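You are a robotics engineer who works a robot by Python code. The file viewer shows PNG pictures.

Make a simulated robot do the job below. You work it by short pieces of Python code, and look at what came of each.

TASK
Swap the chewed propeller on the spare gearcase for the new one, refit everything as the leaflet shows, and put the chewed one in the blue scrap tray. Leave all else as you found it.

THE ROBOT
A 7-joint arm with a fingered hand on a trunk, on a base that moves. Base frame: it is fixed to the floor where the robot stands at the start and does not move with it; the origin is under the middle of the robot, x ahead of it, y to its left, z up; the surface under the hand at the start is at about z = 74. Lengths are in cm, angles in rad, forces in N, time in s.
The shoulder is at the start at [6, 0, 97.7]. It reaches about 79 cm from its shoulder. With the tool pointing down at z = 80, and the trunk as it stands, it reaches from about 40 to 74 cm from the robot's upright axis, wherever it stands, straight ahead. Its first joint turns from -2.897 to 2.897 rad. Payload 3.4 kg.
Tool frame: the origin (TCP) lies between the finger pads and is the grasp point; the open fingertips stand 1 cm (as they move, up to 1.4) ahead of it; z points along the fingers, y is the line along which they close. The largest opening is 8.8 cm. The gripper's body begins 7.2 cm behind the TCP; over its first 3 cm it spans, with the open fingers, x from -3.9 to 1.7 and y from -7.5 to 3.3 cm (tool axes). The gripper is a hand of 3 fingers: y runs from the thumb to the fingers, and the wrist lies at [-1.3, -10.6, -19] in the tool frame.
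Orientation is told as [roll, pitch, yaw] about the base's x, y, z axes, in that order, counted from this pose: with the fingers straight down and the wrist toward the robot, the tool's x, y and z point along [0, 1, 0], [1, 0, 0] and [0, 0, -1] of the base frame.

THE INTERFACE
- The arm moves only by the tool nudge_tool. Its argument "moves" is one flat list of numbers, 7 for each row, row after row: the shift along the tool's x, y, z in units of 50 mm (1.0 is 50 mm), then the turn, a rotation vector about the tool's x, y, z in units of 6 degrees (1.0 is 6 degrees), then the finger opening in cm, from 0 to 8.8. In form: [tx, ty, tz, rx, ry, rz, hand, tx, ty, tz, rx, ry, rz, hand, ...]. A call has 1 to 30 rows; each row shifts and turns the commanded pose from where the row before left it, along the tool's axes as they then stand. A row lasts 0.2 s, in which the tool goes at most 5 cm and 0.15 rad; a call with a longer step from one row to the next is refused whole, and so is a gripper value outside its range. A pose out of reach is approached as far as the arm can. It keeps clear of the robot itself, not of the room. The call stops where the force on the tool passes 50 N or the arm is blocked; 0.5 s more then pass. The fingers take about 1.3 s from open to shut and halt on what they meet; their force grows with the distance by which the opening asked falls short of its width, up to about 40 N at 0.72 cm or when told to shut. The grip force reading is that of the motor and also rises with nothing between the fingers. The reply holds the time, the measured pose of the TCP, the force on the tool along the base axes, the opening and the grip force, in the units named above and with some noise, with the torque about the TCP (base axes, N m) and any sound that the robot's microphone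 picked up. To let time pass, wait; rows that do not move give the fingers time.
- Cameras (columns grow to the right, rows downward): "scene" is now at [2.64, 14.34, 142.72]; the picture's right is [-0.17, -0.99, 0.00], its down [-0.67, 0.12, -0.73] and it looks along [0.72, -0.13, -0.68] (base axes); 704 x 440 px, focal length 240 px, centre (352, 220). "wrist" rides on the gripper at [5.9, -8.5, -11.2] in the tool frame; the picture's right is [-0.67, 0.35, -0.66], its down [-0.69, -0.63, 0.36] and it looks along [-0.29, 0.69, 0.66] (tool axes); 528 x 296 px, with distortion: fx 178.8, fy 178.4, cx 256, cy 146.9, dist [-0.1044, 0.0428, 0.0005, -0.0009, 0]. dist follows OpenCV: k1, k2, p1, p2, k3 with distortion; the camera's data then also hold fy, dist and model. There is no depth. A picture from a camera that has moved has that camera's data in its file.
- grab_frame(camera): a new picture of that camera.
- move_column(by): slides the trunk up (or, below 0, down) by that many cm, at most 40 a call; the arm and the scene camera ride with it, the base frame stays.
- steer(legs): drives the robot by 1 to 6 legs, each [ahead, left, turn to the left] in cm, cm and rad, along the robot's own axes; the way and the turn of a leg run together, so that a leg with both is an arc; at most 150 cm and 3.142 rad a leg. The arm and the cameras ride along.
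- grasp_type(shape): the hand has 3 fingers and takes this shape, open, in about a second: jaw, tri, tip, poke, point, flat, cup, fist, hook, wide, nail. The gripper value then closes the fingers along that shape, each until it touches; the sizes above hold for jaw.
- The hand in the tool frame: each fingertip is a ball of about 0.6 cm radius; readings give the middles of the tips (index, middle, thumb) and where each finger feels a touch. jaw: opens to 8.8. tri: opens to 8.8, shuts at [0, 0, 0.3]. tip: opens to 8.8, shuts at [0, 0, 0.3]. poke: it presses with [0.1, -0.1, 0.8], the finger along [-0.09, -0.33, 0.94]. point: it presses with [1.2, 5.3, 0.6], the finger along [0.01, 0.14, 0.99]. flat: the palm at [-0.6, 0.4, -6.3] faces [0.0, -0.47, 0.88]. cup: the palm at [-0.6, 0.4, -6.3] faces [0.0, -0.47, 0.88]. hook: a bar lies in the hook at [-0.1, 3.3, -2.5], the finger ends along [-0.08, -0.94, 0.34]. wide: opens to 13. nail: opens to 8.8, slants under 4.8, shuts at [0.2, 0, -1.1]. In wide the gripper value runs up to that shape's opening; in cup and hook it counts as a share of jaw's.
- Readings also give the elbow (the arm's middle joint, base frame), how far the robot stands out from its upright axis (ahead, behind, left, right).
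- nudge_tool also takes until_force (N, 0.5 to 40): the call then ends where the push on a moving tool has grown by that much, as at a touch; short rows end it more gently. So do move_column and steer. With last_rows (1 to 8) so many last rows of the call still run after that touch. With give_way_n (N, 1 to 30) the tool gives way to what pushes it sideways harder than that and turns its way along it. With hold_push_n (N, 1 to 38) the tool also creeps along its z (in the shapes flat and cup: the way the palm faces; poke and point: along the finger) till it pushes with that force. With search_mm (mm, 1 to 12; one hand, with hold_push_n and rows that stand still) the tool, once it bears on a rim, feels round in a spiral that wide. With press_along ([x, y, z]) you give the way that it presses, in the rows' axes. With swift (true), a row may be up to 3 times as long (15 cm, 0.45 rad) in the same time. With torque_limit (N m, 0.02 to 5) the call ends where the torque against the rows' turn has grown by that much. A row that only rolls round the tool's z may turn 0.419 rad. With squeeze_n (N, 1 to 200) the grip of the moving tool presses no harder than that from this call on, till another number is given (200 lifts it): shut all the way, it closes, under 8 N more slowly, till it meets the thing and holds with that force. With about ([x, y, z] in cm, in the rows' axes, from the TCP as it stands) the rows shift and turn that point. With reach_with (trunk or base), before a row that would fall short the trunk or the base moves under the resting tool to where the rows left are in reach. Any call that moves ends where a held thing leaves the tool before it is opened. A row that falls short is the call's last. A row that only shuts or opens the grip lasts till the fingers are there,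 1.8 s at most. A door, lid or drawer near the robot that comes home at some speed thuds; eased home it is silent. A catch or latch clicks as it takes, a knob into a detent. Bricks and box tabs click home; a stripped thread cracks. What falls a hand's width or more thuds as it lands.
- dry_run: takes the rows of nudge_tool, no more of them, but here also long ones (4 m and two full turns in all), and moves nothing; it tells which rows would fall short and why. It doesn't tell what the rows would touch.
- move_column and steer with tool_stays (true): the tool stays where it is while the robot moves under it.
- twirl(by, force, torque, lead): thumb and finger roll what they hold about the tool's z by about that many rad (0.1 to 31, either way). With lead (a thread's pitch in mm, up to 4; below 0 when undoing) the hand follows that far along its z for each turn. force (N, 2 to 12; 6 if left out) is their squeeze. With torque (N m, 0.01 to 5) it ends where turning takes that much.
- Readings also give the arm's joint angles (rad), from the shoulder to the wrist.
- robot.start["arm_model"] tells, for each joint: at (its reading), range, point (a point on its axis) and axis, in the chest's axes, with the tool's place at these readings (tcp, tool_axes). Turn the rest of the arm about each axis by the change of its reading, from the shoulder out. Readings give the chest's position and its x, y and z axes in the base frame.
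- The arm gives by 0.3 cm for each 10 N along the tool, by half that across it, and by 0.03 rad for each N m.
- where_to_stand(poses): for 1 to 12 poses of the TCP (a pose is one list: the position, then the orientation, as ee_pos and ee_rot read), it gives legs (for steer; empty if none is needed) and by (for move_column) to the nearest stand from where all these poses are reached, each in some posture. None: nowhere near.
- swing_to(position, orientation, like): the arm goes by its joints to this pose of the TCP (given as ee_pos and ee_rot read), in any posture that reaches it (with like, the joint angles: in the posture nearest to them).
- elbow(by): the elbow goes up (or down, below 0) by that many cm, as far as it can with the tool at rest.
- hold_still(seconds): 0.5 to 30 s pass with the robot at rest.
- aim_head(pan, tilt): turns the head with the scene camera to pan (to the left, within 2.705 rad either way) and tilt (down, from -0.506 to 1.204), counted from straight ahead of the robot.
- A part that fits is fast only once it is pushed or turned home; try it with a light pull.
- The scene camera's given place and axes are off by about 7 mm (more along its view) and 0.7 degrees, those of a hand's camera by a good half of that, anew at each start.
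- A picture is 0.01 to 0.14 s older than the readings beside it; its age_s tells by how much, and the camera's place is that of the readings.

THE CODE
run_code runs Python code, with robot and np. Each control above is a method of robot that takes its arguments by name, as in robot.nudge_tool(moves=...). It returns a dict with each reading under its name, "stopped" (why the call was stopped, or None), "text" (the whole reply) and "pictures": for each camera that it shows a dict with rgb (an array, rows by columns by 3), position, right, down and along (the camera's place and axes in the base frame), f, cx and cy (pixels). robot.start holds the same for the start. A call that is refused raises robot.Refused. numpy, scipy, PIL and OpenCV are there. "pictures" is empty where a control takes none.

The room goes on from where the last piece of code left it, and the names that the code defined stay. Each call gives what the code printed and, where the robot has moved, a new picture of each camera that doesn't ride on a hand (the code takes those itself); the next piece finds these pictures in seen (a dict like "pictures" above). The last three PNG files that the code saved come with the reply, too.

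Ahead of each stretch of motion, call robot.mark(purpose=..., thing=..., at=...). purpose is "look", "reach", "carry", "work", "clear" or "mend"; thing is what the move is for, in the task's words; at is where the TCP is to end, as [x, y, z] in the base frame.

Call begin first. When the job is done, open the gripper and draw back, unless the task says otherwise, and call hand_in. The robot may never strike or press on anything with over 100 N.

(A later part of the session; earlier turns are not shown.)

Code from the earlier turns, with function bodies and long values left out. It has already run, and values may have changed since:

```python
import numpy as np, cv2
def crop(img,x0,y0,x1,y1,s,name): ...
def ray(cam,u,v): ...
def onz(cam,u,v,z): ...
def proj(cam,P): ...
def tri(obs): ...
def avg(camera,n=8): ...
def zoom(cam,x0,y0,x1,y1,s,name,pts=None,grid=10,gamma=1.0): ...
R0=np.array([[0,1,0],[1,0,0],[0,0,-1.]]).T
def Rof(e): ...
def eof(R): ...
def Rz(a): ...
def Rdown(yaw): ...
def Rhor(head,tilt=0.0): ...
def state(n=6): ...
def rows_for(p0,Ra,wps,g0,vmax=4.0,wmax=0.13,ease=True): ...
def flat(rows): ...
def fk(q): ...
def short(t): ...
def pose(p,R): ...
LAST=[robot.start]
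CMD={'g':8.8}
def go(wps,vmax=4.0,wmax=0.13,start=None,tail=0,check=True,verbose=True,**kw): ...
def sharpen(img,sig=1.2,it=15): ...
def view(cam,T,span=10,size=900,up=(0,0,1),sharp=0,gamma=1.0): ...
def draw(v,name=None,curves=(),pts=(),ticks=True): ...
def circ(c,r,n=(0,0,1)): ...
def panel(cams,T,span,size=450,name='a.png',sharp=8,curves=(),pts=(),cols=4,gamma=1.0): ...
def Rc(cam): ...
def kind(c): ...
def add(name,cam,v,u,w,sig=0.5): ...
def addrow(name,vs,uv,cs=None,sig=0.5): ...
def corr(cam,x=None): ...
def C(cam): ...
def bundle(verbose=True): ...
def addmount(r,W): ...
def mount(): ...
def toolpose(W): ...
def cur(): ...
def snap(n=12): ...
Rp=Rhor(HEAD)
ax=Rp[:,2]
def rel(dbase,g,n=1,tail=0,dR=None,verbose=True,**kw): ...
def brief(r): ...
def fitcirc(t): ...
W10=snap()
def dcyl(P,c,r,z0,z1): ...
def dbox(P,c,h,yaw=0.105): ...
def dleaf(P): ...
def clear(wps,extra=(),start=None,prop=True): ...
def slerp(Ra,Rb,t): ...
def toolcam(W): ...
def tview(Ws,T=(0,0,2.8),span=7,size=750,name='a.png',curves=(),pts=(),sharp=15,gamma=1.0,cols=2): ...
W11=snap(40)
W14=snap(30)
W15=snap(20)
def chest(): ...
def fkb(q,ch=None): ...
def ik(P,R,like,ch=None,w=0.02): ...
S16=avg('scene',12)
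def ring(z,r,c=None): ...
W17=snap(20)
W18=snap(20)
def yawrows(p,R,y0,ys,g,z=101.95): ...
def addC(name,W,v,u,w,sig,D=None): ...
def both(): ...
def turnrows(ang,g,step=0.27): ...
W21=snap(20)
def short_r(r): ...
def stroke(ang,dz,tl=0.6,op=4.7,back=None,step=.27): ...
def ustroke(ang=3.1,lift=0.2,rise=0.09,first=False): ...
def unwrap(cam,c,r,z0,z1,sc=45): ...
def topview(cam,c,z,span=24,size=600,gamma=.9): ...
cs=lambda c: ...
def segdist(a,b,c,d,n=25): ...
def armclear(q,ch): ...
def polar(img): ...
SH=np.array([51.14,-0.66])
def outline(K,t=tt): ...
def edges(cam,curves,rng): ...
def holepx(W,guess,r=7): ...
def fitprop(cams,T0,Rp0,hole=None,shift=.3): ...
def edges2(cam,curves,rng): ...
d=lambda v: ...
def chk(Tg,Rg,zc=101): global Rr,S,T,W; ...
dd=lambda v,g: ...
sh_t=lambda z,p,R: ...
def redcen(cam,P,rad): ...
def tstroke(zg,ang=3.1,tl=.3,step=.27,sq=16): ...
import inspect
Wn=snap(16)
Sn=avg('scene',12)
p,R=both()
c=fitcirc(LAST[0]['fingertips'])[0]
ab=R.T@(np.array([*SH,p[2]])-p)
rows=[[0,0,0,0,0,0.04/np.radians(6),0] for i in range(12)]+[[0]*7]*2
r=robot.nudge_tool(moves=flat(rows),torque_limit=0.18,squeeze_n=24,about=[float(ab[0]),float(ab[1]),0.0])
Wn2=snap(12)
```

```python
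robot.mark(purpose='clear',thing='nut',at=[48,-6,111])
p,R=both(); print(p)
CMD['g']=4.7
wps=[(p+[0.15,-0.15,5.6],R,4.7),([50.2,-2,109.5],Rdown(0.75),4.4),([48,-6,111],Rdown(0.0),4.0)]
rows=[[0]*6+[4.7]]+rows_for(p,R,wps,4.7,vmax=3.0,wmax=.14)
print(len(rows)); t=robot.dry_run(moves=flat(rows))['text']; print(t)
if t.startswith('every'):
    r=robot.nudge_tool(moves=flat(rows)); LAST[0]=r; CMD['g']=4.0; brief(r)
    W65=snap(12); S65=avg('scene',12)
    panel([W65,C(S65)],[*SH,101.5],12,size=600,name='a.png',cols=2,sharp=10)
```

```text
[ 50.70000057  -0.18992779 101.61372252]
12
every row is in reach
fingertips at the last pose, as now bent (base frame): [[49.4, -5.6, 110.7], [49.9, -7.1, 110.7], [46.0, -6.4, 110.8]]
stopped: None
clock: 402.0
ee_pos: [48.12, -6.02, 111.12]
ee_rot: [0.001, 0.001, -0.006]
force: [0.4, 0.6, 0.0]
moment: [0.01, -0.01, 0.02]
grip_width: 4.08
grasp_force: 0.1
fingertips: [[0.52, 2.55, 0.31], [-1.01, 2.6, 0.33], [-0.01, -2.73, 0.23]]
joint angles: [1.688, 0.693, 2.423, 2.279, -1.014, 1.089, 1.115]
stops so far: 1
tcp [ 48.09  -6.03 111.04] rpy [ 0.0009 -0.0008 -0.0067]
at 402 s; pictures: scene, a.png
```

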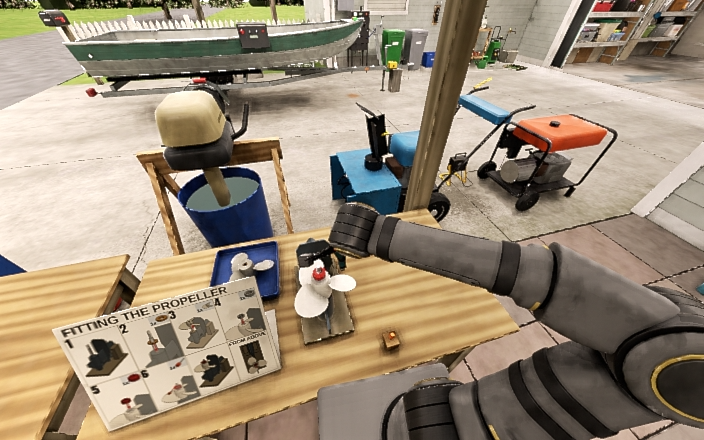

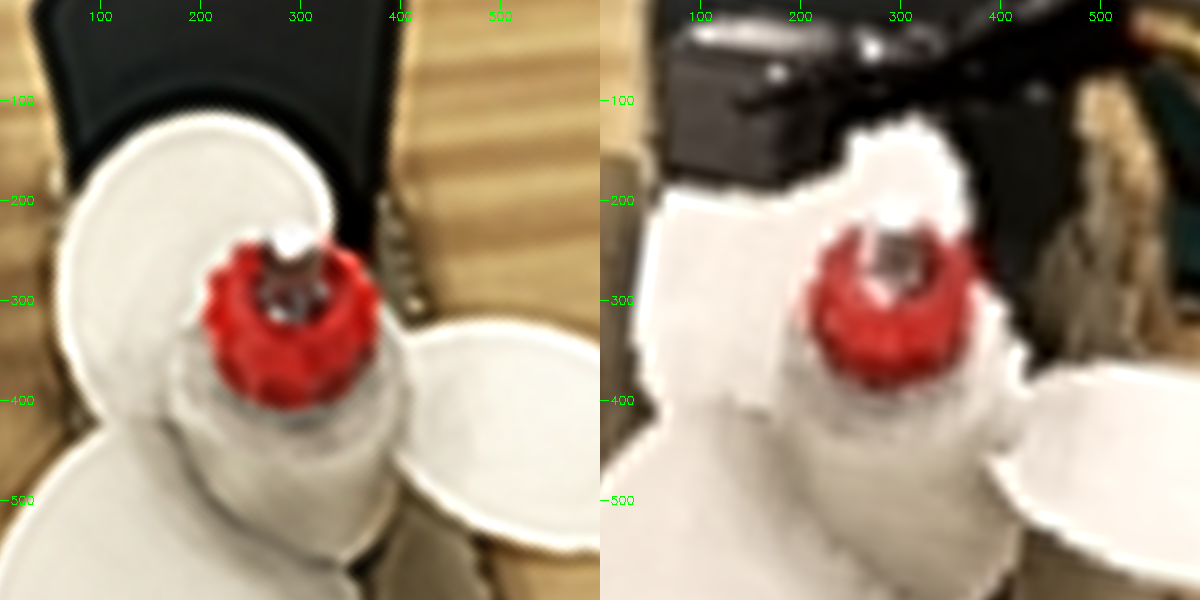

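```python
print(robot.start['joint angles'] if 'joint angles' in robot.start else robot.start.keys())
print(robot.start['arm_model'])
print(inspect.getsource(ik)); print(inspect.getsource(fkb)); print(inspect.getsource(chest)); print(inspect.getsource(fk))
print(LAST[0]['text'])
print(robot.where_to_stand(poses=[[41.1,-19.9,79.1,0,0,0],[41.1,-19.9,85,0,0,0],[43.4,-1.4,103.3,*map(float,eof(Rp))],[47.9,-1.1,103.3,*map(float,eof(Rp))]])['text'])
```

```text
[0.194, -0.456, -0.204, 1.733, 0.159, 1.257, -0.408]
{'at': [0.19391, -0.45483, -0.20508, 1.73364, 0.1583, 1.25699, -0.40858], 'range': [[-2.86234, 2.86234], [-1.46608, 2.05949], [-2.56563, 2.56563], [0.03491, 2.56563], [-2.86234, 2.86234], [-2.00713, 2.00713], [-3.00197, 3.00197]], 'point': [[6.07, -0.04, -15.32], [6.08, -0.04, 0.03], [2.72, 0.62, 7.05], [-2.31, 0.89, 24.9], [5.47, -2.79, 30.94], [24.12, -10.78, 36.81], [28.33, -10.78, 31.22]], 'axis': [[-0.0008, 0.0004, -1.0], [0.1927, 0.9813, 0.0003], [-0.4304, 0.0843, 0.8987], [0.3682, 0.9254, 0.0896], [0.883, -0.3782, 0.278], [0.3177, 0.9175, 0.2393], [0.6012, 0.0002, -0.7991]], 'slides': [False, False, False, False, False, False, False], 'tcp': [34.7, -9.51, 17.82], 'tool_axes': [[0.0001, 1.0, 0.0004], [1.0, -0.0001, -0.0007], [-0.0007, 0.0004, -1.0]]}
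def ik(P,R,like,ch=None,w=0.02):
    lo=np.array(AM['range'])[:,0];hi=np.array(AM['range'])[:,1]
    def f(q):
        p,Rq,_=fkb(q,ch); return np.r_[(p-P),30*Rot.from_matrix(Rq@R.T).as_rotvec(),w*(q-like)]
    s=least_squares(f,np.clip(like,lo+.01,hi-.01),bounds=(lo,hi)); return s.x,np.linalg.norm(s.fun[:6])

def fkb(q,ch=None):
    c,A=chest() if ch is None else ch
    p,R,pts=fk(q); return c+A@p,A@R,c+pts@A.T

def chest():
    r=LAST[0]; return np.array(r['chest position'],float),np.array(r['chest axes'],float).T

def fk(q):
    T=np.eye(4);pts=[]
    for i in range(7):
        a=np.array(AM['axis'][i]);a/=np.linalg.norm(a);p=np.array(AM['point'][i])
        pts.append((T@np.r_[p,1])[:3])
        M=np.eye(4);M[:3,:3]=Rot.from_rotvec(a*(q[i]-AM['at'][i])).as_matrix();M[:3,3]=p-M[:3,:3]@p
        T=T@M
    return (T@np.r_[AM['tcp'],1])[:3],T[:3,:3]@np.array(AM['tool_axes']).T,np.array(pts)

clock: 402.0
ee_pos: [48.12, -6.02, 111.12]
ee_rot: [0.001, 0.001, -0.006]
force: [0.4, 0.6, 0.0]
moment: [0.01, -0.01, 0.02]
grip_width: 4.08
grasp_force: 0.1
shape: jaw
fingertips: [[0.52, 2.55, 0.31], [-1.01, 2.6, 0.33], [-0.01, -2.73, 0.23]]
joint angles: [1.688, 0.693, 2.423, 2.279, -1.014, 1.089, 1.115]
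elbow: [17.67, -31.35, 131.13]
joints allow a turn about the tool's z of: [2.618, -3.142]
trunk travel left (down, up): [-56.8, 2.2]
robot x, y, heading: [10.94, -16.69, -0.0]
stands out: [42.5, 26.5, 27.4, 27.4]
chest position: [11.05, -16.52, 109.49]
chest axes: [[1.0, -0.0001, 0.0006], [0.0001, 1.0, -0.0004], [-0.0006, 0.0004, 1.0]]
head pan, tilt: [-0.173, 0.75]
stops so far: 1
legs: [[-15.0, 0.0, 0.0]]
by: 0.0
at 402 s; pictures: scene
```

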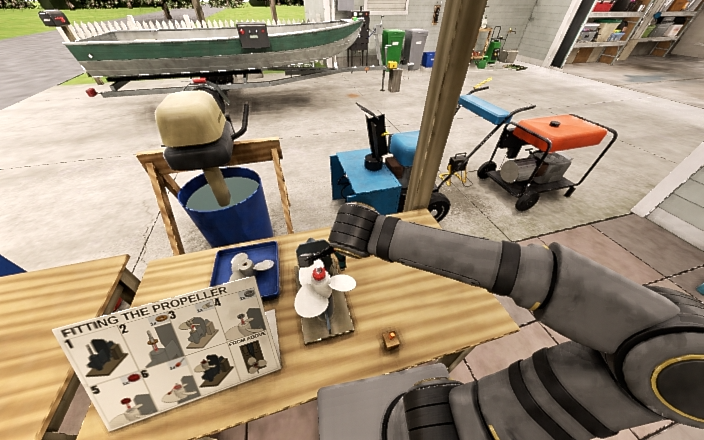

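```python
def simpath(stance,verbose=True):
    bx,by,cz=stance
    q=np.array(LAST[0]['joint angles']); c0,A=chest(); P=np.array([48.1,-6,111.1]); R=R0
    c1=np.array([bx+.1,by+.15,cz])
    for s in np.linspace(0,1,10)[1:]:
        q,e=ik(P,R,q,(c0+(c1-c0)*s,A),w=.3)
    out=[('stay',q.round(2),round(e,2),fkb(q,(c1,A))[2][3].round(0))]
    wps=[([41.1,-19.9,90],R0),([41.1,-19.9,79.1],R0),([41.1,-19.9,85],R0),([40,-19,97],slerp(Rp,R0,.68)),([40,-10,105],slerp(Rp,R0,.22)),([43.45,-1.4,103.25],Rp),([47.9,-1.1,103.3],Rp)]
    for Pn,Rn in wps:
        Pn=np.array(Pn,float)
        for s in np.linspace(0,1,8)[1:]:
            q,e=ik(P+(Pn-P)*s,slerp(R,Rn,s),q,(c1,A),w=.3)
        P,R=Pn,Rn; out.append((P,q.round(2),round(e,2),fkb(q,(c1,A))[2][3].round(0)))
    for o in out: print(*o)
for st in [(-11,-16.7,109.5),(-13.7,0,109.5),(-13.7,0,97.6)]:
    print(st); simpath(st)
```

```text
(-11, -16.7, 109.5)
stay [ 0.63  0.7   1.31  1.41 -1.11  1.03  0.78] 0.0 [ 11. -24. 129.]
[ 41.1 -19.9  90. ] [ 1.03  0.75  1.04  2.06 -1.71  0.41  1.22] 0.0 [  7. -31. 127.]
[ 41.1 -19.9  79.1] [ 0.97  1.14  0.92  1.97 -2.3   0.55  1.54] 0.0 [ 11. -35. 118.]
[ 41.1 -19.9  85. ] [ 1.    0.93  0.98  2.04 -2.03  0.48  1.42] 0.0 [ 10. -34. 124.]
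[ 40. -19.  97.] [ 1.52  1.12  1.48  2.38 -2.46  0.71  2.07] 0.0 [ -0. -40. 121.]
[ 40. -10. 105.] [ 1.    1.36  1.51  2.47 -2.86  1.73  3.  ] 1.47 [ 12. -36. 115.]
[ 43.45  -1.4  103.25] [ 0.49  1.52  1.62  2.   -2.86  2.01  3.  ] 10.39 [ 20. -26. 111.]
[ 47.9  -1.1 103.3] [ 0.4   1.51  1.59  1.81 -2.86  1.93  3.  ] 9.96 [ 20. -23. 111.]
(-13.7, 0, 109.5)
stay [ 0.94  0.92  1.46  1.28 -1.14  1.06  0.38] 0.0 [  8. -15. 125.]
[ 41.1 -19.9  90. ] [ 1.36  1.18  1.23  1.67 -1.37  0.59  0.3 ] 0.0 [  1. -23. 118.]
[ 41.1 -19.9  79.1] [ 1.24  1.34  1.01  1.59 -1.63  0.4   0.46] 0.0 [  3. -23. 114.]
[ 41.1 -19.9  85. ] [ 1.31  1.25  1.13  1.65 -1.49  0.5   0.37] 0.0 [  2. -23. 116.]
[ 40. -19.  97.] [ 1.7   1.2   1.39  1.98 -1.89  0.31  1.23] 0.01 [ -7. -25. 118.]
[ 40. -10. 105.] [ 1.6   1.22  1.53  2.41 -2.86  1.07  3.  ] 2.79 [ -5. -24. 118.]
[ 43.45  -1.4  103.25] [ 1.08  1.55  1.64  2.23 -2.86  1.67  3.  ] 9.01 [  8. -21. 110.]
[ 47.9  -1.1 103.3] [ 0.96  1.53  1.61  2.02 -2.86  1.58  3.  ] 8.88 [ 10. -19. 111.]
(-13.7, 0, 97.6)
stay [ 0.64  0.86  1.49  0.71 -1.12  1.41  0.16] 0.01 [ 11.  -9. 114.]
[ 41.1 -19.9  90. ] [ 1.42  1.09  1.51  1.59 -1.2   0.87  0.18] 0.0 [ -1. -22. 109.]
[ 41.1 -19.9  79.1] [ 1.38  1.21  1.29  1.67 -1.4   0.65  0.3 ] 0.0 [  0. -23. 106.]
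[ 41.1 -19.9  85. ] [ 1.41  1.14  1.42  1.64 -1.29  0.76  0.23] 0.0 [ -0. -23. 108.]
[ 40. -19.  97.] [ 1.77  1.02  1.64  1.89 -1.23  0.46  0.78] 0.0 [ -9. -22. 111.]
[ 40. -10. 105.] [ 2.38  0.2   2.18  2.35  0.25 -0.59  0.86] 0.0 [ -8.  -4. 124.]
[ 43.45  -1.4  103.25] [ 2.21 -0.25  2.39  2.21  0.96 -0.95  1.11] 0.0 [ -0.   6. 122.]
[ 47.9  -1.1 103.3] [ 2.28 -0.42  2.41  2.02  1.01 -0.84  1.12] 0.0 [  3.   8. 120.]
at 402 s; pictures: none, as the robot has not moved
```

```python
QL=np.array([-0.648,0.374,-0.494,2.004,0.983,-0.901,1.052])
def simback(stance):
    bx,by,cz=stance; c0,A=chest(); c1=np.array([bx+.1,by+.15,cz])
    P,R=np.array([47.9,-1.1,103.3]),Rp
    q,e=ik(P,R,QL,(c1,A),w=.1); print(P,q.round(2),round(e,2),fkb(q,(c1,A))[2][3].round(0))
    wps=[([43.45,-1.4,103.25],Rp),([40,-10,105],slerp(Rp,R0,.22)),([40,-19,97],slerp(Rp,R0,.68)),([41.1,-19.9,85],R0),([41.1,-19.9,79.1],R0)]
    res=[]
    for Pn,Rn in wps:
        Pn=np.array(Pn,float)
        for s in np.linspace(0,1,8)[1:]:
            q,e=ik(P+(Pn-P)*s,slerp(R,Rn,s),q,(c1,A),w=.3)
        P,R=Pn,Rn; print(P,q.round(2),round(e,2),fkb(q,(c1,A))[2][3].round(0)); res.append(q)
    return res
RES={}
for st in [(-11,-16.7,109.5),(-13.7,0,109.5),(-13.7,0,97.6),(-13.7,-16.7,97.6)]:
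    print(st); RES[st]=simback(st)
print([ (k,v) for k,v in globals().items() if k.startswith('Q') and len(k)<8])
```

```text
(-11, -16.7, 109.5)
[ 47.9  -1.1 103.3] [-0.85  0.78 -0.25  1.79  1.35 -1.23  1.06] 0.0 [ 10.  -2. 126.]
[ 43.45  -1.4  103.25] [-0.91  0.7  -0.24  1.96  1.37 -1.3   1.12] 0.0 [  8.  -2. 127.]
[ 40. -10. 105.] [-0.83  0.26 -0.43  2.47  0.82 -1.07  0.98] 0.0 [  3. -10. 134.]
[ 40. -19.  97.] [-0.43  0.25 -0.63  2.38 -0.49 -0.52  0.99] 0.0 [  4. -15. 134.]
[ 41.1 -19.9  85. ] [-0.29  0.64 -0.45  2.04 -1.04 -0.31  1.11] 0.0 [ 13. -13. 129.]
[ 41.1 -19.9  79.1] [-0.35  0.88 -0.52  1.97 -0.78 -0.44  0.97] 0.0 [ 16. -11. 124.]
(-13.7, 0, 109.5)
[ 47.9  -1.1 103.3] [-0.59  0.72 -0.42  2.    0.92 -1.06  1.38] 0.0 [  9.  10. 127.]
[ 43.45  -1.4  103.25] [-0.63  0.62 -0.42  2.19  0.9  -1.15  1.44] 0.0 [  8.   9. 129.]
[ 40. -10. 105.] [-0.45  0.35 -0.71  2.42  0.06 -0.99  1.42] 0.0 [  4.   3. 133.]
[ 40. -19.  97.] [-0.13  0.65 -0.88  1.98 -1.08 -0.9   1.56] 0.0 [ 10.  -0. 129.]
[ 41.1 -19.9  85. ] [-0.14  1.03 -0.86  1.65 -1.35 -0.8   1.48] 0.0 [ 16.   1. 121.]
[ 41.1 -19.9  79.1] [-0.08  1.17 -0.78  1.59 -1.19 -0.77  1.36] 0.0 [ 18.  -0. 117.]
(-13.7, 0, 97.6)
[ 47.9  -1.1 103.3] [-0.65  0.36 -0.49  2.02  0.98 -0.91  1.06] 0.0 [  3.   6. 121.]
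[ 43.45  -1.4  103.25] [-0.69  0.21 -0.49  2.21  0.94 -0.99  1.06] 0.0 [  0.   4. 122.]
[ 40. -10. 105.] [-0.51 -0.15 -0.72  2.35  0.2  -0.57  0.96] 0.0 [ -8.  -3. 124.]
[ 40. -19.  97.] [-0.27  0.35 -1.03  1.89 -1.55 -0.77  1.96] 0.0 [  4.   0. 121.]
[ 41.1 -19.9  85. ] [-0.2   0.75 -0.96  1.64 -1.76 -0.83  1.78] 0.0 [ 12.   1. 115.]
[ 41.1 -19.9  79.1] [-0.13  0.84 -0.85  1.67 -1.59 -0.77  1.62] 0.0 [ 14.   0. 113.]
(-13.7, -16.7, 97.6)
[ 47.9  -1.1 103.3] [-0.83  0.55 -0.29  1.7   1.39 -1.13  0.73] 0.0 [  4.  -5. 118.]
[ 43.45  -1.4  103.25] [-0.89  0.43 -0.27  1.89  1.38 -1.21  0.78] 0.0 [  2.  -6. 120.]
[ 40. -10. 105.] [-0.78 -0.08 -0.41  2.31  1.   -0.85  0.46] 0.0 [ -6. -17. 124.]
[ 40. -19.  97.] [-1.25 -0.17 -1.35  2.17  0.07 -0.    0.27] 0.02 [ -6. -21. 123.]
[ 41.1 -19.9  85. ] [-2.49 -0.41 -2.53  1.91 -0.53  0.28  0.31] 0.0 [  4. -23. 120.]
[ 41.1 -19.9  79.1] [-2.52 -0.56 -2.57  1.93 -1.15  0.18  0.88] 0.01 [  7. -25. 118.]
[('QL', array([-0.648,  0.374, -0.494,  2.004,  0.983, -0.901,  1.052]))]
at 402 s; pictures: none, as the robot has not moved
```

```python
robot.mark(purpose='reach',thing='cross pin',at=[41.1,-19.9,79.1])
r=robot.steer(legs=[[-22,0,0]],tool_stays=True); LAST[0]=r; print(r['text'])
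p,R=both()
full=[([43,-17,101],R0,3),([41.1,-19.9,86],R0,3),([41.1,-19.9,79.1],R0,3),([41.1,-19.9,85],R0,3),([40,-19,97],slerp(Rp,R0,.68),3),([40,-10,105],slerp(Rp,R0,.22),3),([43.45,-1.4,103.25],Rp,3),([47.9,-1.1,103.3],Rp,3)]
rows=rows_for(p,R,full,3,vmax=5,wmax=.15); print(len(rows))
print(robot.dry_run(moves=flat(rows))['text'])
```

```text
clock: 407.0
ee_pos: [48.55, -6.17, 111.16]
ee_rot: [0.0, 0.003, -0.006]
force: [0.0, 0.1, 0.1]
moment: [-0.04, -0.02, 0.02]
grip_width: 4.08
grasp_force: 0.1
shape: jaw
fingertips: [[0.52, 2.55, 0.31], [-1.01, 2.6, 0.33], [-0.01, -2.73, 0.23]]
joint angles: [0.593, 0.648, 1.216, 1.405, -1.023, 0.984, 0.744]
elbow: [11.19, -23.13, 129.62]
trunk travel left (down, up): [-56.8, 2.2]
robot x, y, heading: [-10.75, -16.25, 0.004]
stands out: [64.6, 26.6, 27.4, 27.4]
chest position: [-10.53, -16.51, 109.64]
chest axes: [[1.0, -0.0015, 0.0], [0.0015, 1.0, -0.0006], [0.0, 0.0006, 1.0]]
head pan, tilt: [-0.173, 0.75]
stops so far: 1
25
every row is in reach
fingertips at the last pose, as now bent (base frame): [[48.5, -3.6, 103.7], [48.5, -3.6, 102.2], [47.8, 1.6, 103.2]]
at 407 s; pictures: scene
```

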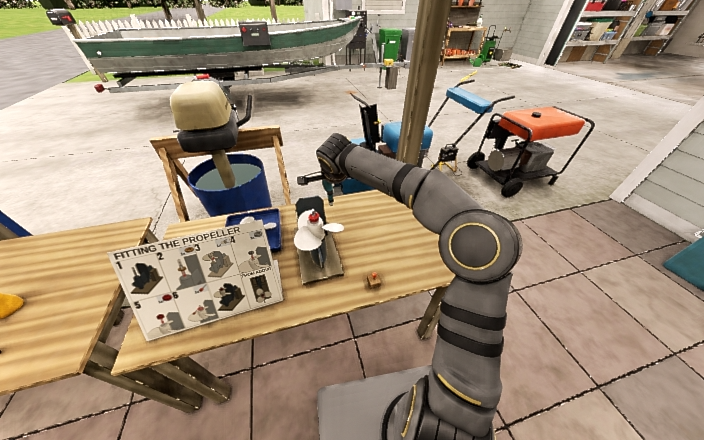

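```python
for k in range(1,16):
    W=globals()['W%d'%k]
    print(k,W['tcp'][0].round(2) if 'tcp' in W else None, eof(W['tcp'][1]).round(3) if 'tcp' in W else None, W.get('tips').tolist() if W.get('tips') is not None else None)
r=robot.grasp_type(shape='tip'); LAST[0]=r; CMD['g']=8.8
wps=[([44,-15,104],R0,7),([41.1,-19.9,92],R0,4.5),([41.1,-19.9,82.5],R0,3.2)]
clear(wps)
r=go(wps,vmax=4.5,start=both())
W66=snap(14)
panel([W15,W66],[41.0,-19.93,78.5],9,size=600,name='a.png',cols=2,sharp=10,pts=[[41.0,-19.93,79.6],[41.0,-19.93,76.2]])
```

```text
1 [ 41.53  -1.67 103.89] [ 1.569  0.004 -1.447] [[0.54, 2.63, 0.36], [-0.92, 2.54, 0.3], [-0.01, -2.7, 0.17]]
2 [ 47.81  -0.94 103.56] [ 1.57   0.002 -1.465] [[0.54, 2.12, 0.28], [-0.92, 2.05, 0.24], [-0.17, -2.1, 0.16]]
3 [ 47.72  -0.92 103.8 ] [ 1.571 -0.001 -1.465] [[0.51, 0.64, 0.15], [-0.87, 1.07, 0.26], [0.08, -0.89, 0.18]]
4 [ 46.03  -1.15 103.74] [ 1.571  0.    -1.463] [[0.51, 0.44, 0.43], [-0.98, 0.32, 0.27], [-0.09, -0.53, 0.32]]
5 [ 47.93  -0.85 103.71] [ 1.568 -0.    -1.463] [[0.43, -0.49, -0.21], [-0.33, 1.39, 0.52], [-0.29, -0.62, 0.08]]
6 [ 47.61  -0.88 103.68] [ 1.573 -0.002 -1.46 ] [[0.38, -0.44, -0.08], [-1.18, 1.21, 0.54], [-0.12, -0.47, 0.05]]
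7 [ 47.73  -1.1  103.75] [ 1.57   0.001 -1.465] [[0.07, 4.94, 0.21], [-0.82, -0.36, -3.68], [-0.03, -4.89, 0.04]]
8 [ 47.92  -1.05 103.27] [ 1.569  0.    -1.464] [[0.05, 0.92, 0.44], [-0.72, -0.25, -4.51], [0.02, -1.13, 0.16]]
9 [ 47.08  -1.1  103.35] [ 1.57   0.001 -1.464] [[0.05, 0.92, 0.44], [-0.7, -0.16, -4.93], [0.02, -1.13, 0.16]]
10 [ 43.46  -1.33 103.2 ] [ 1.57  -0.001 -1.464] [[0.05, 0.92, 0.44], [-0.7, -0.16, -4.93], [-0.1, -1.18, 0.19]]
11 [ 40.99 -19.86  85.17] [0.004 0.004 0.004] [[0.05, 0.92, 0.44], [-0.7, -0.16, -4.93], [0.11, -1.23, 0.33]]
12 [ 41.11 -20.01  81.58] [0.003 0.003 0.005] [[0.05, 0.92, 0.44], [-0.7, -0.16, -4.93], [0.11, -1.23, 0.33]]
13 [ 41.13 -19.81  79.11] [0.004 0.001 0.005] [[0.05, 0.92, 0.44], [-0.7, -0.16, -4.93], [0.05, -1.07, 0.25]]
14 [ 41.17 -19.82  79.09] [0.004 0.001 0.005] [[0.05, 0.92, 0.44], [-0.7, -0.16, -4.93], [0.05, -1.07, 0.25]]
15 [ 41.1  -19.9   85.08] [0.003 0.    0.004] [[0.0, 3.32, 0.31], [-0.63, -0.29, -3.96], [-0.04, -3.36, 0.15]]
{'case': (10.9, 7, '18/19'), 'plate': (14.1, 1, '1/19'), 'table': (6.7, 0, '18/19'), 'leaf': (21.9, 0, '0/19'), 'prop': (5.0, 0, '4/19')}
stopped: None
clock: 410.5
ee_pos: [41.18, -20.04, 82.45]
ee_rot: [-0.001, -0.001, -0.001]
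force: [-0.1, 0.0, 0.0]
moment: [-0.02, -0.01, 0.01]
grip_width: 3.05
grasp_force: 0.0
fingertips: [[0.08, 1.79, 0.35], [-0.77, -0.33, -4.06], [0.14, -1.98, 0.2]]
joint angles: [0.881, 0.916, 0.824, 2.018, -2.215, 0.407, 1.646]
stops so far: 1
tcp [ 41.29 -19.95  82.5 ] rpy [-0.0006 -0.0019  0.0005]
at 411 s; pictures: scene, a.png
```

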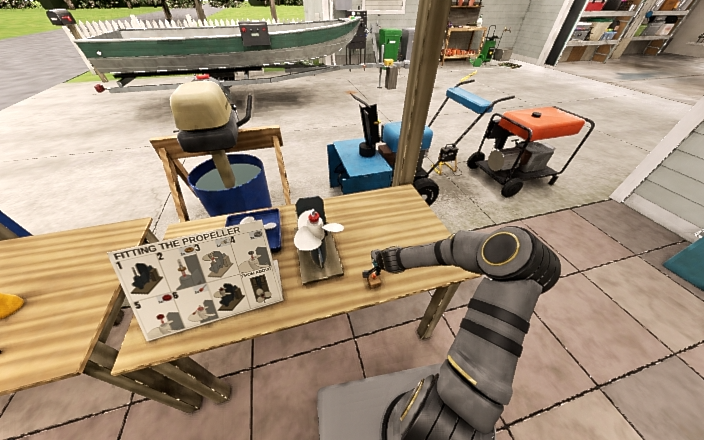

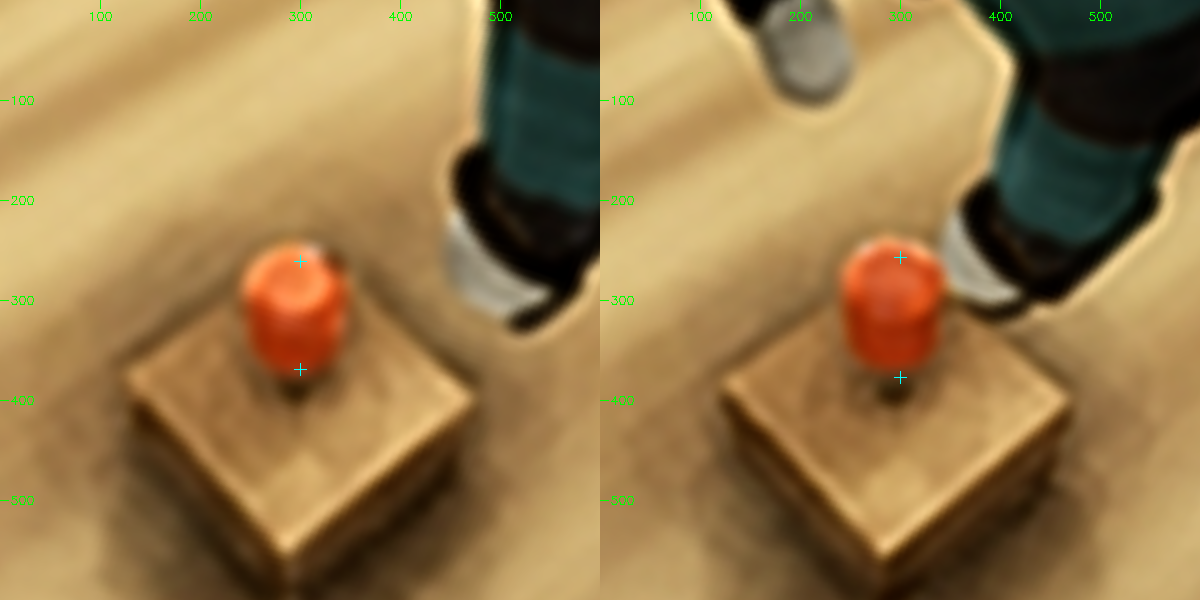

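```python
vs=panel([W15,W66],[41.0,-19.93,78.5],9,size=600,name='a.png',cols=2,sharp=10)
for v,uv,uh in zip(vs,[(296,283),(294,278)],[(295,388),(294,392)]):
    print([np.round(onz(v,*uv,z),2) if True else 0 for z in (79.3,79.6)], np.round(onz(v,*uh,76.2),2))
```

```text
[array([ 40.87, -19.78,  79.3 ]), array([ 40.73, -19.68,  79.6 ])] [ 40.76 -19.68  76.2 ]
[array([ 40.91, -19.77,  79.3 ]), array([ 40.74, -19.65,  79.6 ])] [ 40.82 -19.69  76.2 ]
at 411 s; pictures: a.png
```

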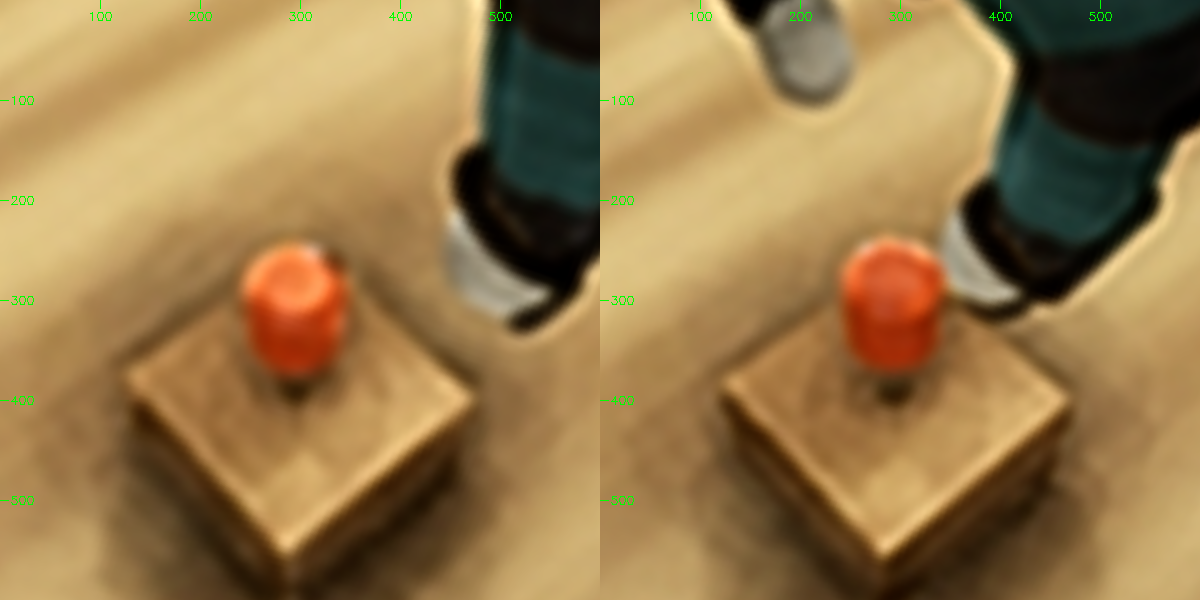

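```python
r=go([([41.1,-19.86,79.05],R0,2.6)],vmax=2.0,start=both(),tail=1,until_force=4)
W67=snap(14)
tview([W14,W67],T=(0,0,1.3),span=7,size=600,name='a.png',pts=[[0,-.1,-.5],[0,-.1,.9],[0,-.1,2.9]])
```

```text
stopped: None
clock: 412.4
ee_pos: [41.06, -20.0, 79.04]
ee_rot: [-0.001, -0.003, 0.001]
force: [0.1, 0.1, 0.0]
moment: [0.02, -0.01, 0.01]
grip_width: 2.39
grasp_force: 0.0
fingertips: [[-0.01, 1.89, 0.42], [-0.77, -0.34, -4.02], [0.03, -2.03, 0.25]]
joint angles: [0.892, 1.056, 0.822, 1.99, -2.363, 0.478, 1.695]
stops so far: 1
tcp [ 41.01 -19.86  79.12] rpy [-0.0018 -0.0039  0.0014]
at 412 s; pictures: scene, a.png
```

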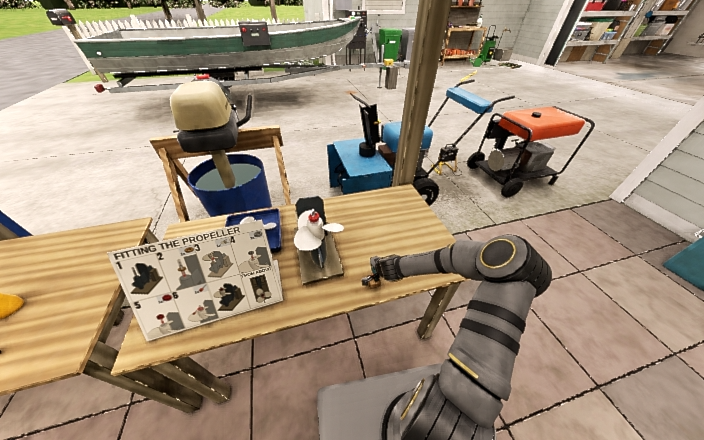

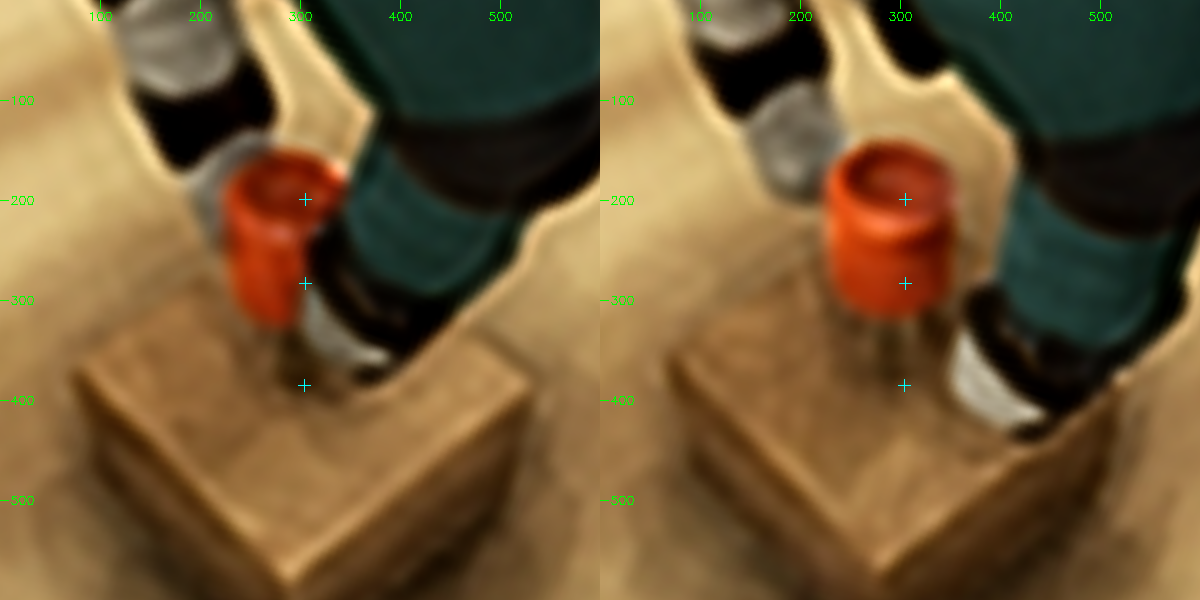

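```python
r=robot.nudge_tool(moves=flat([[0]*7,[0]*7]),squeeze_n=13); LAST[0]=r; CMD['g']=0; brief(r)
W68=snap(14)
tview([W14,W68],T=(0,0,1.3),span=7,size=600,name='a.png',pts=[[0,-.1,-.5],[0,-.1,.9],[0,-.1,2.9]])
p,R=both()
full=[([41.1,-19.9,85],R0,0),([40,-19,97],slerp(Rp,R0,.68),0),([40,-10,105],slerp(Rp,R0,.22),0),([43.45,-1.4,103.25],Rp,0),([47.9,-1.1,103.3],Rp,0)]
rows=rows_for(p,R,full,0,vmax=4,wmax=.13); print(len(rows))
print(robot.dry_run(moves=flat(rows))['text'])
```

```text
stopped: None
clock: 414.0
ee_pos: [41.07, -19.96, 79.03]
ee_rot: [-0.001, -0.003, 0.001]
force: [1.0, -0.1, 0.6]
mean force: [0.33, -0.19, 0.23]
moment: [0.01, 0.0, -0.01]
grip_width: 0.78
grasp_force: 13.2
fingertips: [[0.09, 0.95, 0.35], [-0.74, -0.31, -4.47], [0.0, -1.12, 0.16]]
touch: [[0.02, 0.67, 0.43], -, [-0.06, -0.84, 0.23]]
joint angles: [0.892, 1.058, 0.822, 1.99, -2.363, 0.478, 1.695]
stops so far: 1
tcp [ 41.02 -19.84  79.11] rpy [-0.0014 -0.0042  0.0019]
20
would fall short: row 14, 15, 16, 17, 18, 19 (row 14: joint 5, 7 at its end (1 is at the shoulder); short by 0.4 cm and 0.035 rad; another posture of the arm reaches the last pose; with reach_with the robot looks for a place from which the rows are in reach)
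fingertips at the last pose, as now bent (base frame): [[48.3, -1.9, 103.3], [43.4, -1.1, 102.5], [48.0, 0.2, 103.2]]
at 414 s; pictures: scene, a.png
```

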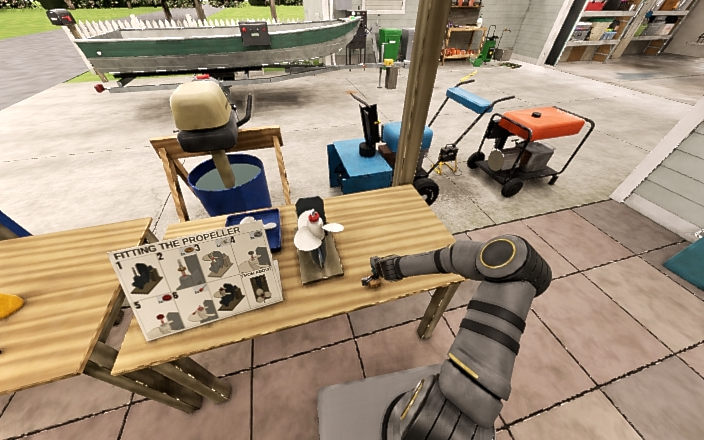

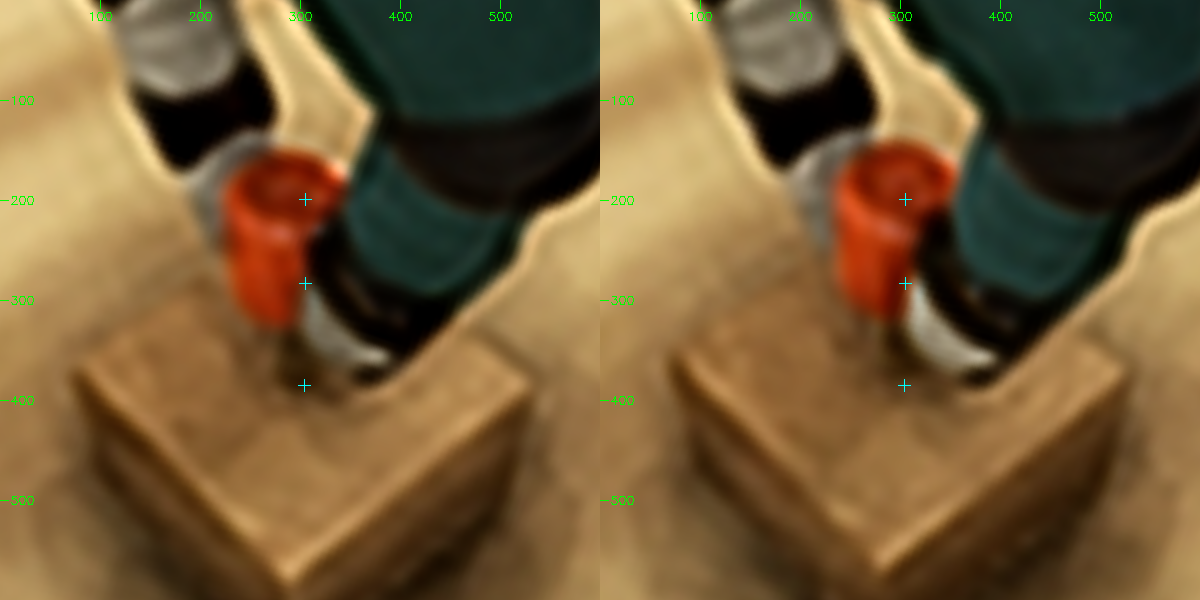

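```python
p,R=both()
Pend=np.array([47.9,-1.1,103.3]); PRE=Pend-ax*5.5
def tryp(name,full,vmax=4.5,wmax=.14):
    rows=rows_for(p,R,full,0,vmax=vmax,wmax=wmax)
    if len(rows)>30: print(name,'too long',len(rows)); return
    print(name,len(rows),robot.dry_run(moves=flat(rows))['text'].split('\n')[0][:200])
up=([41.06,-19.9,85],R0,0)
tail_=[(PRE,Rp,0),(Pend,Rp,0)]
tryp('A',[up,([41,-18,106],R0,0),([40,-10,108],slerp(Rp,R0,.5),0)]+tail_)
tryp('B',[up,([40,-17,100],R0,0),([38,-8,106],slerp(Rp,R0,.6),0)]+tail_)
tryp('C',[up,([42,-19,92],slerp(Rp,R0,.5),0),([42,-18,100],Rp,0),([40,-8,105],Rp,0)]+tail_)
tryp('D',[up,([38,-16,95],slerp(Rp,R0,.8),0),([36,-6,103],slerp(Rp,R0,.45),0)]+tail_)
tryp('E',[up,([41,-18,100],Rdown(.5),0),([40,-10,106],slerp(Rp,Rdown(.8),.5),0)]+tail_)
tryp('F',[up,([41,-18,100],Rdown(-.5),0),([40,-10,106],slerp(Rp,Rdown(-.8),.5),0)]+tail_)
tryp('G',[up,([44,-18,104],R0,0),([44,-8,112],slerp(Rp,R0,.6),0),([42,-3,108],slerp(Rp,R0,.2),0)]+tail_)
tryp('H',[up,([40,-19,97],slerp(Rp,R0,.68),0),([40,-10,105],slerp(Rp,R0,.22),0)]+tail_,vmax=3,wmax=.09)
tryp('I',[up,([40,-19,97],slerp(Rp,R0,.68),0),([40,-10,105],slerp(Rp,R0,.22),0)]+tail_,vmax=5,wmax=.15)
```

```text
A 23 would fall short: row 18, 19, 20, 21, 22 (row 18: joint 5, 7 at its end (1 is at the shoulder); short by 0.4 cm and 0.035 rad; another posture of the arm reaches the last pose; with reach_with the rob
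B 22 would fall short: row 17, 18, 19, 20, 21 (row 17: joint 5, 7 at its end (1 is at the shoulder); short by 0.5 cm and 0.07 rad; another posture of the arm reaches the last pose; with reach_with the robo
C 23 would fall short: row 9, 10, 11, 12, 13, 14, 15, 16, 17, 18, 19, 20, 21, 22, 23 (row 9: joint 5 at its end (1 is at the shoulder); short by 0.8 cm and 0.122 rad; another posture of the arm reaches the
D 19 would fall short: row 9, 10, 15, 16, 17, 18 (row 9: joint 4 at its end (1 is at the shoulder); short by 2.4 cm and 0.14 rad; another posture of the arm reaches the last pose; with reach_with the robot
E 24 every row is in reach
F 21 would fall short: row 17, 18, 19, 20 (row 17: joint 5, 6, 7 at its end (1 is at the shoulder); short by 0.9 cm and 0.087 rad; another posture of the arm reaches the last pose; with reach_with the robo
G 23 would fall short: row 19 (row 19: joint 2 at its end (1 is at the shoulder); short by 0.6 cm and 0.052 rad; another posture of the arm reaches the last pose; with reach_with the robot looks for a plac
H 28 would fall short: row 20, 21, 22, 23, 24, 25, 26, 28 (row 20: joint 5, 7 at its end (1 is at the shoulder); short by 1.0 cm and 0.087 rad; another posture of the arm reaches the last pose; with reach_
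I 17 would fall short: row 12, 13, 14, 15, 16 (row 12: joint 5, 7 at its end (1 is at the shoulder); short by 1.0 cm and 0.087 rad; another posture of the arm reaches the last pose; with reach_with the rob
at 414 s; pictures: scene
```

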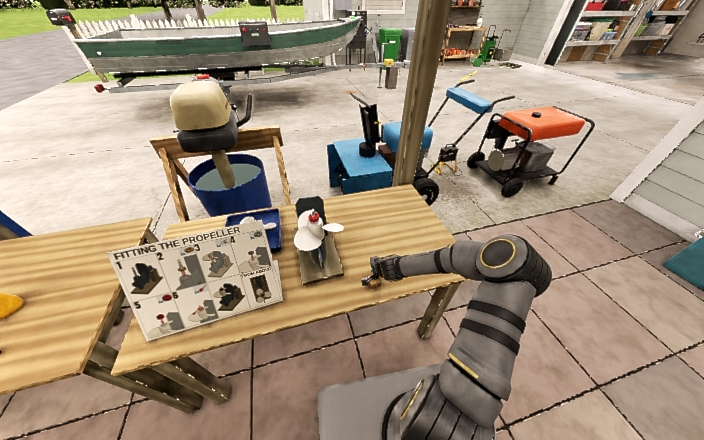

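```python
for y1,y2 in [(.2,.3),(.3,.5),(.4,.6),(.5,.8)]:
  for z1 in (97,101):
    tryp(f'E{y1},{y2},{z1}',[up,([41,-18,z1],Rdown(y1),0),([40,-10,106],slerp(Rp,Rdown(y2),.5),0)]+tail_)
for y1,y2 in [(.3,.5),(.5,.8),(.7,1.0)]:
    tryp(f'J{y1},{y2}',[up,([41,-17,97],slerp(Rp,Rdown(y1),.8),0),([40,-8,104.5],slerp(Rp,Rdown(y2),.35),0)]+tail_)
# swing simulation
q0=np.array(LAST[0]['joint angles']); qa,e=ik(np.array([41.06,-19.9,87]),R0,q0,w=.3); qb,e2=ik(PRE,Rp,np.array([-0.91,0.7,-0.24,1.96,1.37,-1.3,1.12]),w=.1)
print(qa.round(2),qb.round(2))
for s in np.linspace(0,1,9):
    P_,R_,_=fkb(qa+(qb-qa)*s); print(P_.round(0),R_[:,2].round(2))
```

```text
E0.2,0.3,97 22 every row is in reach
E0.2,0.3,101 23 every row is in reach
E0.3,0.5,97 23 every row is in reach
E0.3,0.5,101 23 every row is in reach
E0.4,0.6,97 23 every row is in reach
E0.4,0.6,101 24 every row is in reach
E0.5,0.8,97 24 every row is in reach
E0.5,0.8,101 24 every row is in reach
J0.3,0.5 19 would fall short: row 10, 11, 12, 13, 15, 16, 17, 18 (row 10: joint 5 at its end (1 is at the shoulder); short by 0.9 cm and 0.07 rad; another posture of the arm reaches the last pose; with reach_with
J0.5,0.8 20 would fall short: row 11, 12, 13, 14, 15, 16, 17, 18, 19, 20 (row 11: joint 2, 5 at its end (1 is at the shoulder); short by 1.6 cm and 0.14 rad; another posture of the arm reaches the last pose; with
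J0.7,1.0 22 every row is in reach
[ 0.9   0.74  0.86  2.07 -1.96  0.34  1.49] [-0.93  0.67 -0.23  2.02  1.38 -1.32  1.15]
[ 41. -20.  87.] [ 0. -0. -1.]
[ 39. -10.  85.] [-0.14  0.3  -0.94]
[38. -2. 85.] [-0.15  0.56 -0.81]
[39.  3. 87.] [-0.04  0.74 -0.67]
[42.  6. 89.] [ 0.17  0.82 -0.54]
[45.  7. 92.] [ 0.44  0.8  -0.42]
[47.  5. 95.] [ 0.7   0.65 -0.29]
[46.  2. 99.] [ 0.9   0.41 -0.14]
[ 42.  -2. 103.] [ 0.99  0.1  -0.  ]
at 414 s; pictures: scene
```

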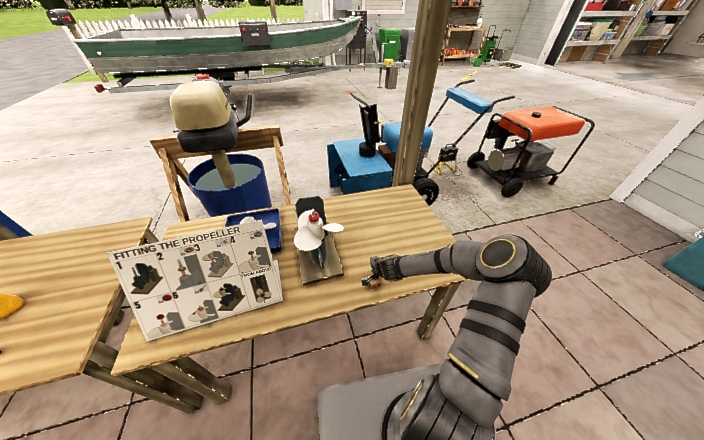

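```python
robot.mark(purpose='carry',thing='cross pin',at=[47.9,-1.1,103.3])
p,R=both()
path=[([41,-18,97],Rdown(.3),0),([40,-10,106],slerp(Rp,Rdown(.5),.5),0),(PRE,Rp,0)]
clear([up]+path,extra=[((0,-.1,5.2),.2)])
rows=[dd([0,0,z],0) for z in (0.5,0.9,1.1,1.4,1.6)]
r=robot.nudge_tool(moves=flat(rows)); LAST[0]=r; brief(r)
W69=snap(14)
tview([W11,W69],T=(0,0,2.8),span=8,size=600,name='a.png',pts=[[0,-.1,5.15]])
p,R=both()
tryp('go',path+[(Pend,Rp,0)],vmax=4,wmax=.13)
```

```text
{'case': (8.1, 10, '19/42'), 'plate': (13.4, 10, '41/42'), 'table': (1.0, 10, '0/42'), 'leaf': (9.2, 6, '41/42'), 'prop': (1.0, 0, '41/42')}
stopped: None
clock: 415.5
ee_pos: [41.06, -19.73, 84.5]
ee_rot: [0.0, 0.002, 0.0]
force: [-0.2, -0.5, -0.4]
moment: [0.03, 0.02, 0.0]
grip_width: 0.78
grasp_force: 12.9
fingertips: [[0.09, 0.95, 0.35], [-0.67, -0.18, -4.87], [0.0, -1.12, 0.16]]
touch: [[0.09, 0.54, 0.4], -, [0.0, -0.83, 0.18]]
joint angles: [0.878, 0.829, 0.834, 2.042, -2.093, 0.375, 1.585]
stops so far: 1
tcp [ 41.02 -19.72  84.52] rpy [0.0019 0.0032 0.0003]
go 23 every row is in reach
at 415 s; pictures: scene, a.png
```

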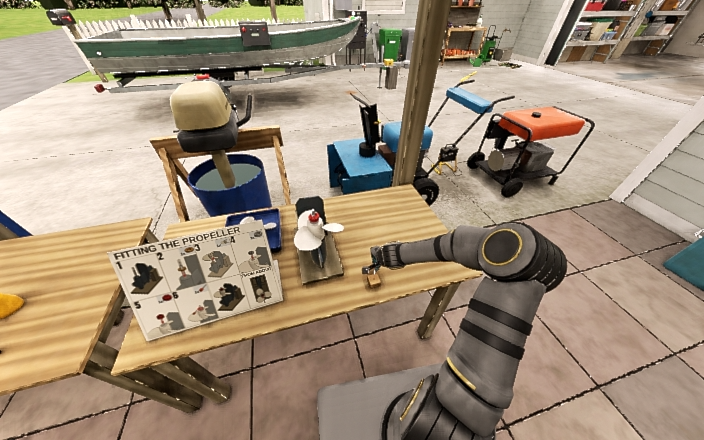

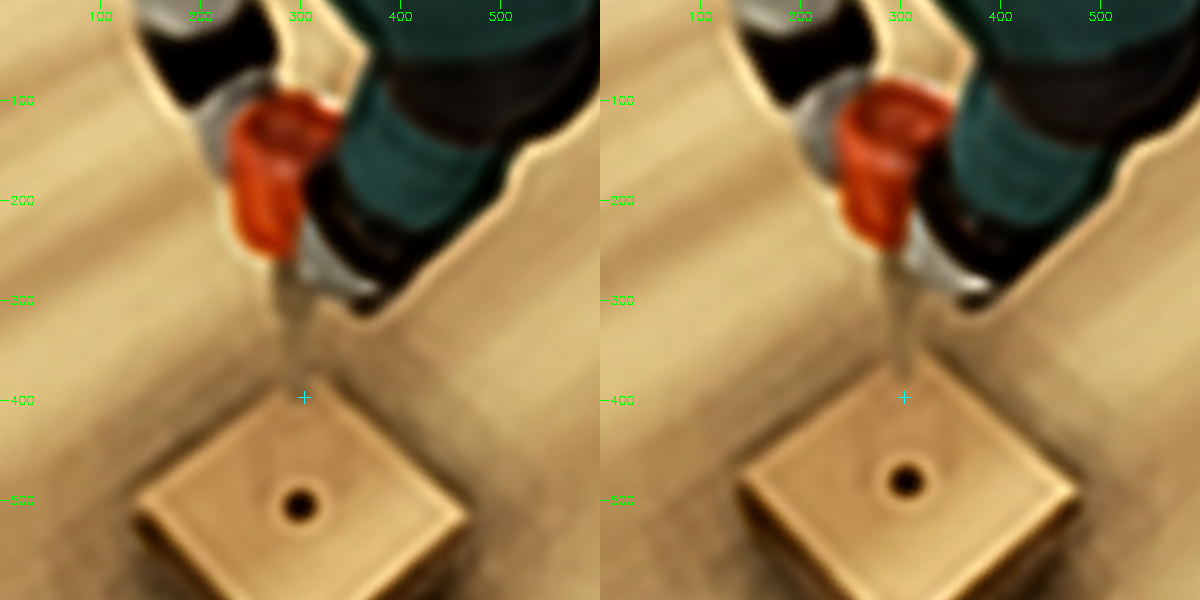

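```python
PRE2=np.array([43.45,-1.45,103.3])
path=[([41,-18,97],Rdown(.3),0),([40,-10,106],slerp(Rp,Rdown(.5),.5),0),(PRE2-ax*1.8+[0,0,.4],Rp,0),(PRE2,Rp,0)]
clear(path,extra=[((0,-.1,5.2),.2)])
tryp('go',path+[(Pend,Rp,0)],vmax=3.8,wmax=.12)
r=go(path,vmax=3.8,wmax=.12,start=both(),tail=1)
if r is not None:
    W70=snap(16)
    tview([W10,W70],T=(0,0,4.5),span=10,size=700,name='a.png',pts=[[0,-.1,5.15]])
```

```text
{'case': (8.1, 10, '16/40'), 'plate': (12.3, 10, '39/40'), 'table': (6.4, 10, '0/40'), 'leaf': (8.3, 8, '39/40'), 'prop': (1.0, 0, '39/40')}
go 25 every row is in reach
stopped: None
clock: 420.7
ee_pos: [43.36, -1.42, 103.32]
ee_rot: [1.57, -0.005, -1.467]
force: [-0.6, -0.4, -0.5]
moment: [0.02, 0.0, -0.04]
grip_width: 0.68
grasp_force: 13.7
fingertips: [[0.1, 0.81, 0.38], [-0.67, -0.18, -4.87], [-0.23, -1.19, 0.15]]
touch: [[0.01, 0.51, 0.28], -, [-0.1, -0.86, 0.21]]
joint angles: [0.101, 0.977, 0.908, 1.981, 0.77, -1.901, 0.813]
stops so far: 1
tcp [ 43.36  -1.36 103.33] rpy [ 1.572  -0.0047 -1.4671]
at 421 s; pictures: scene, a.png
```

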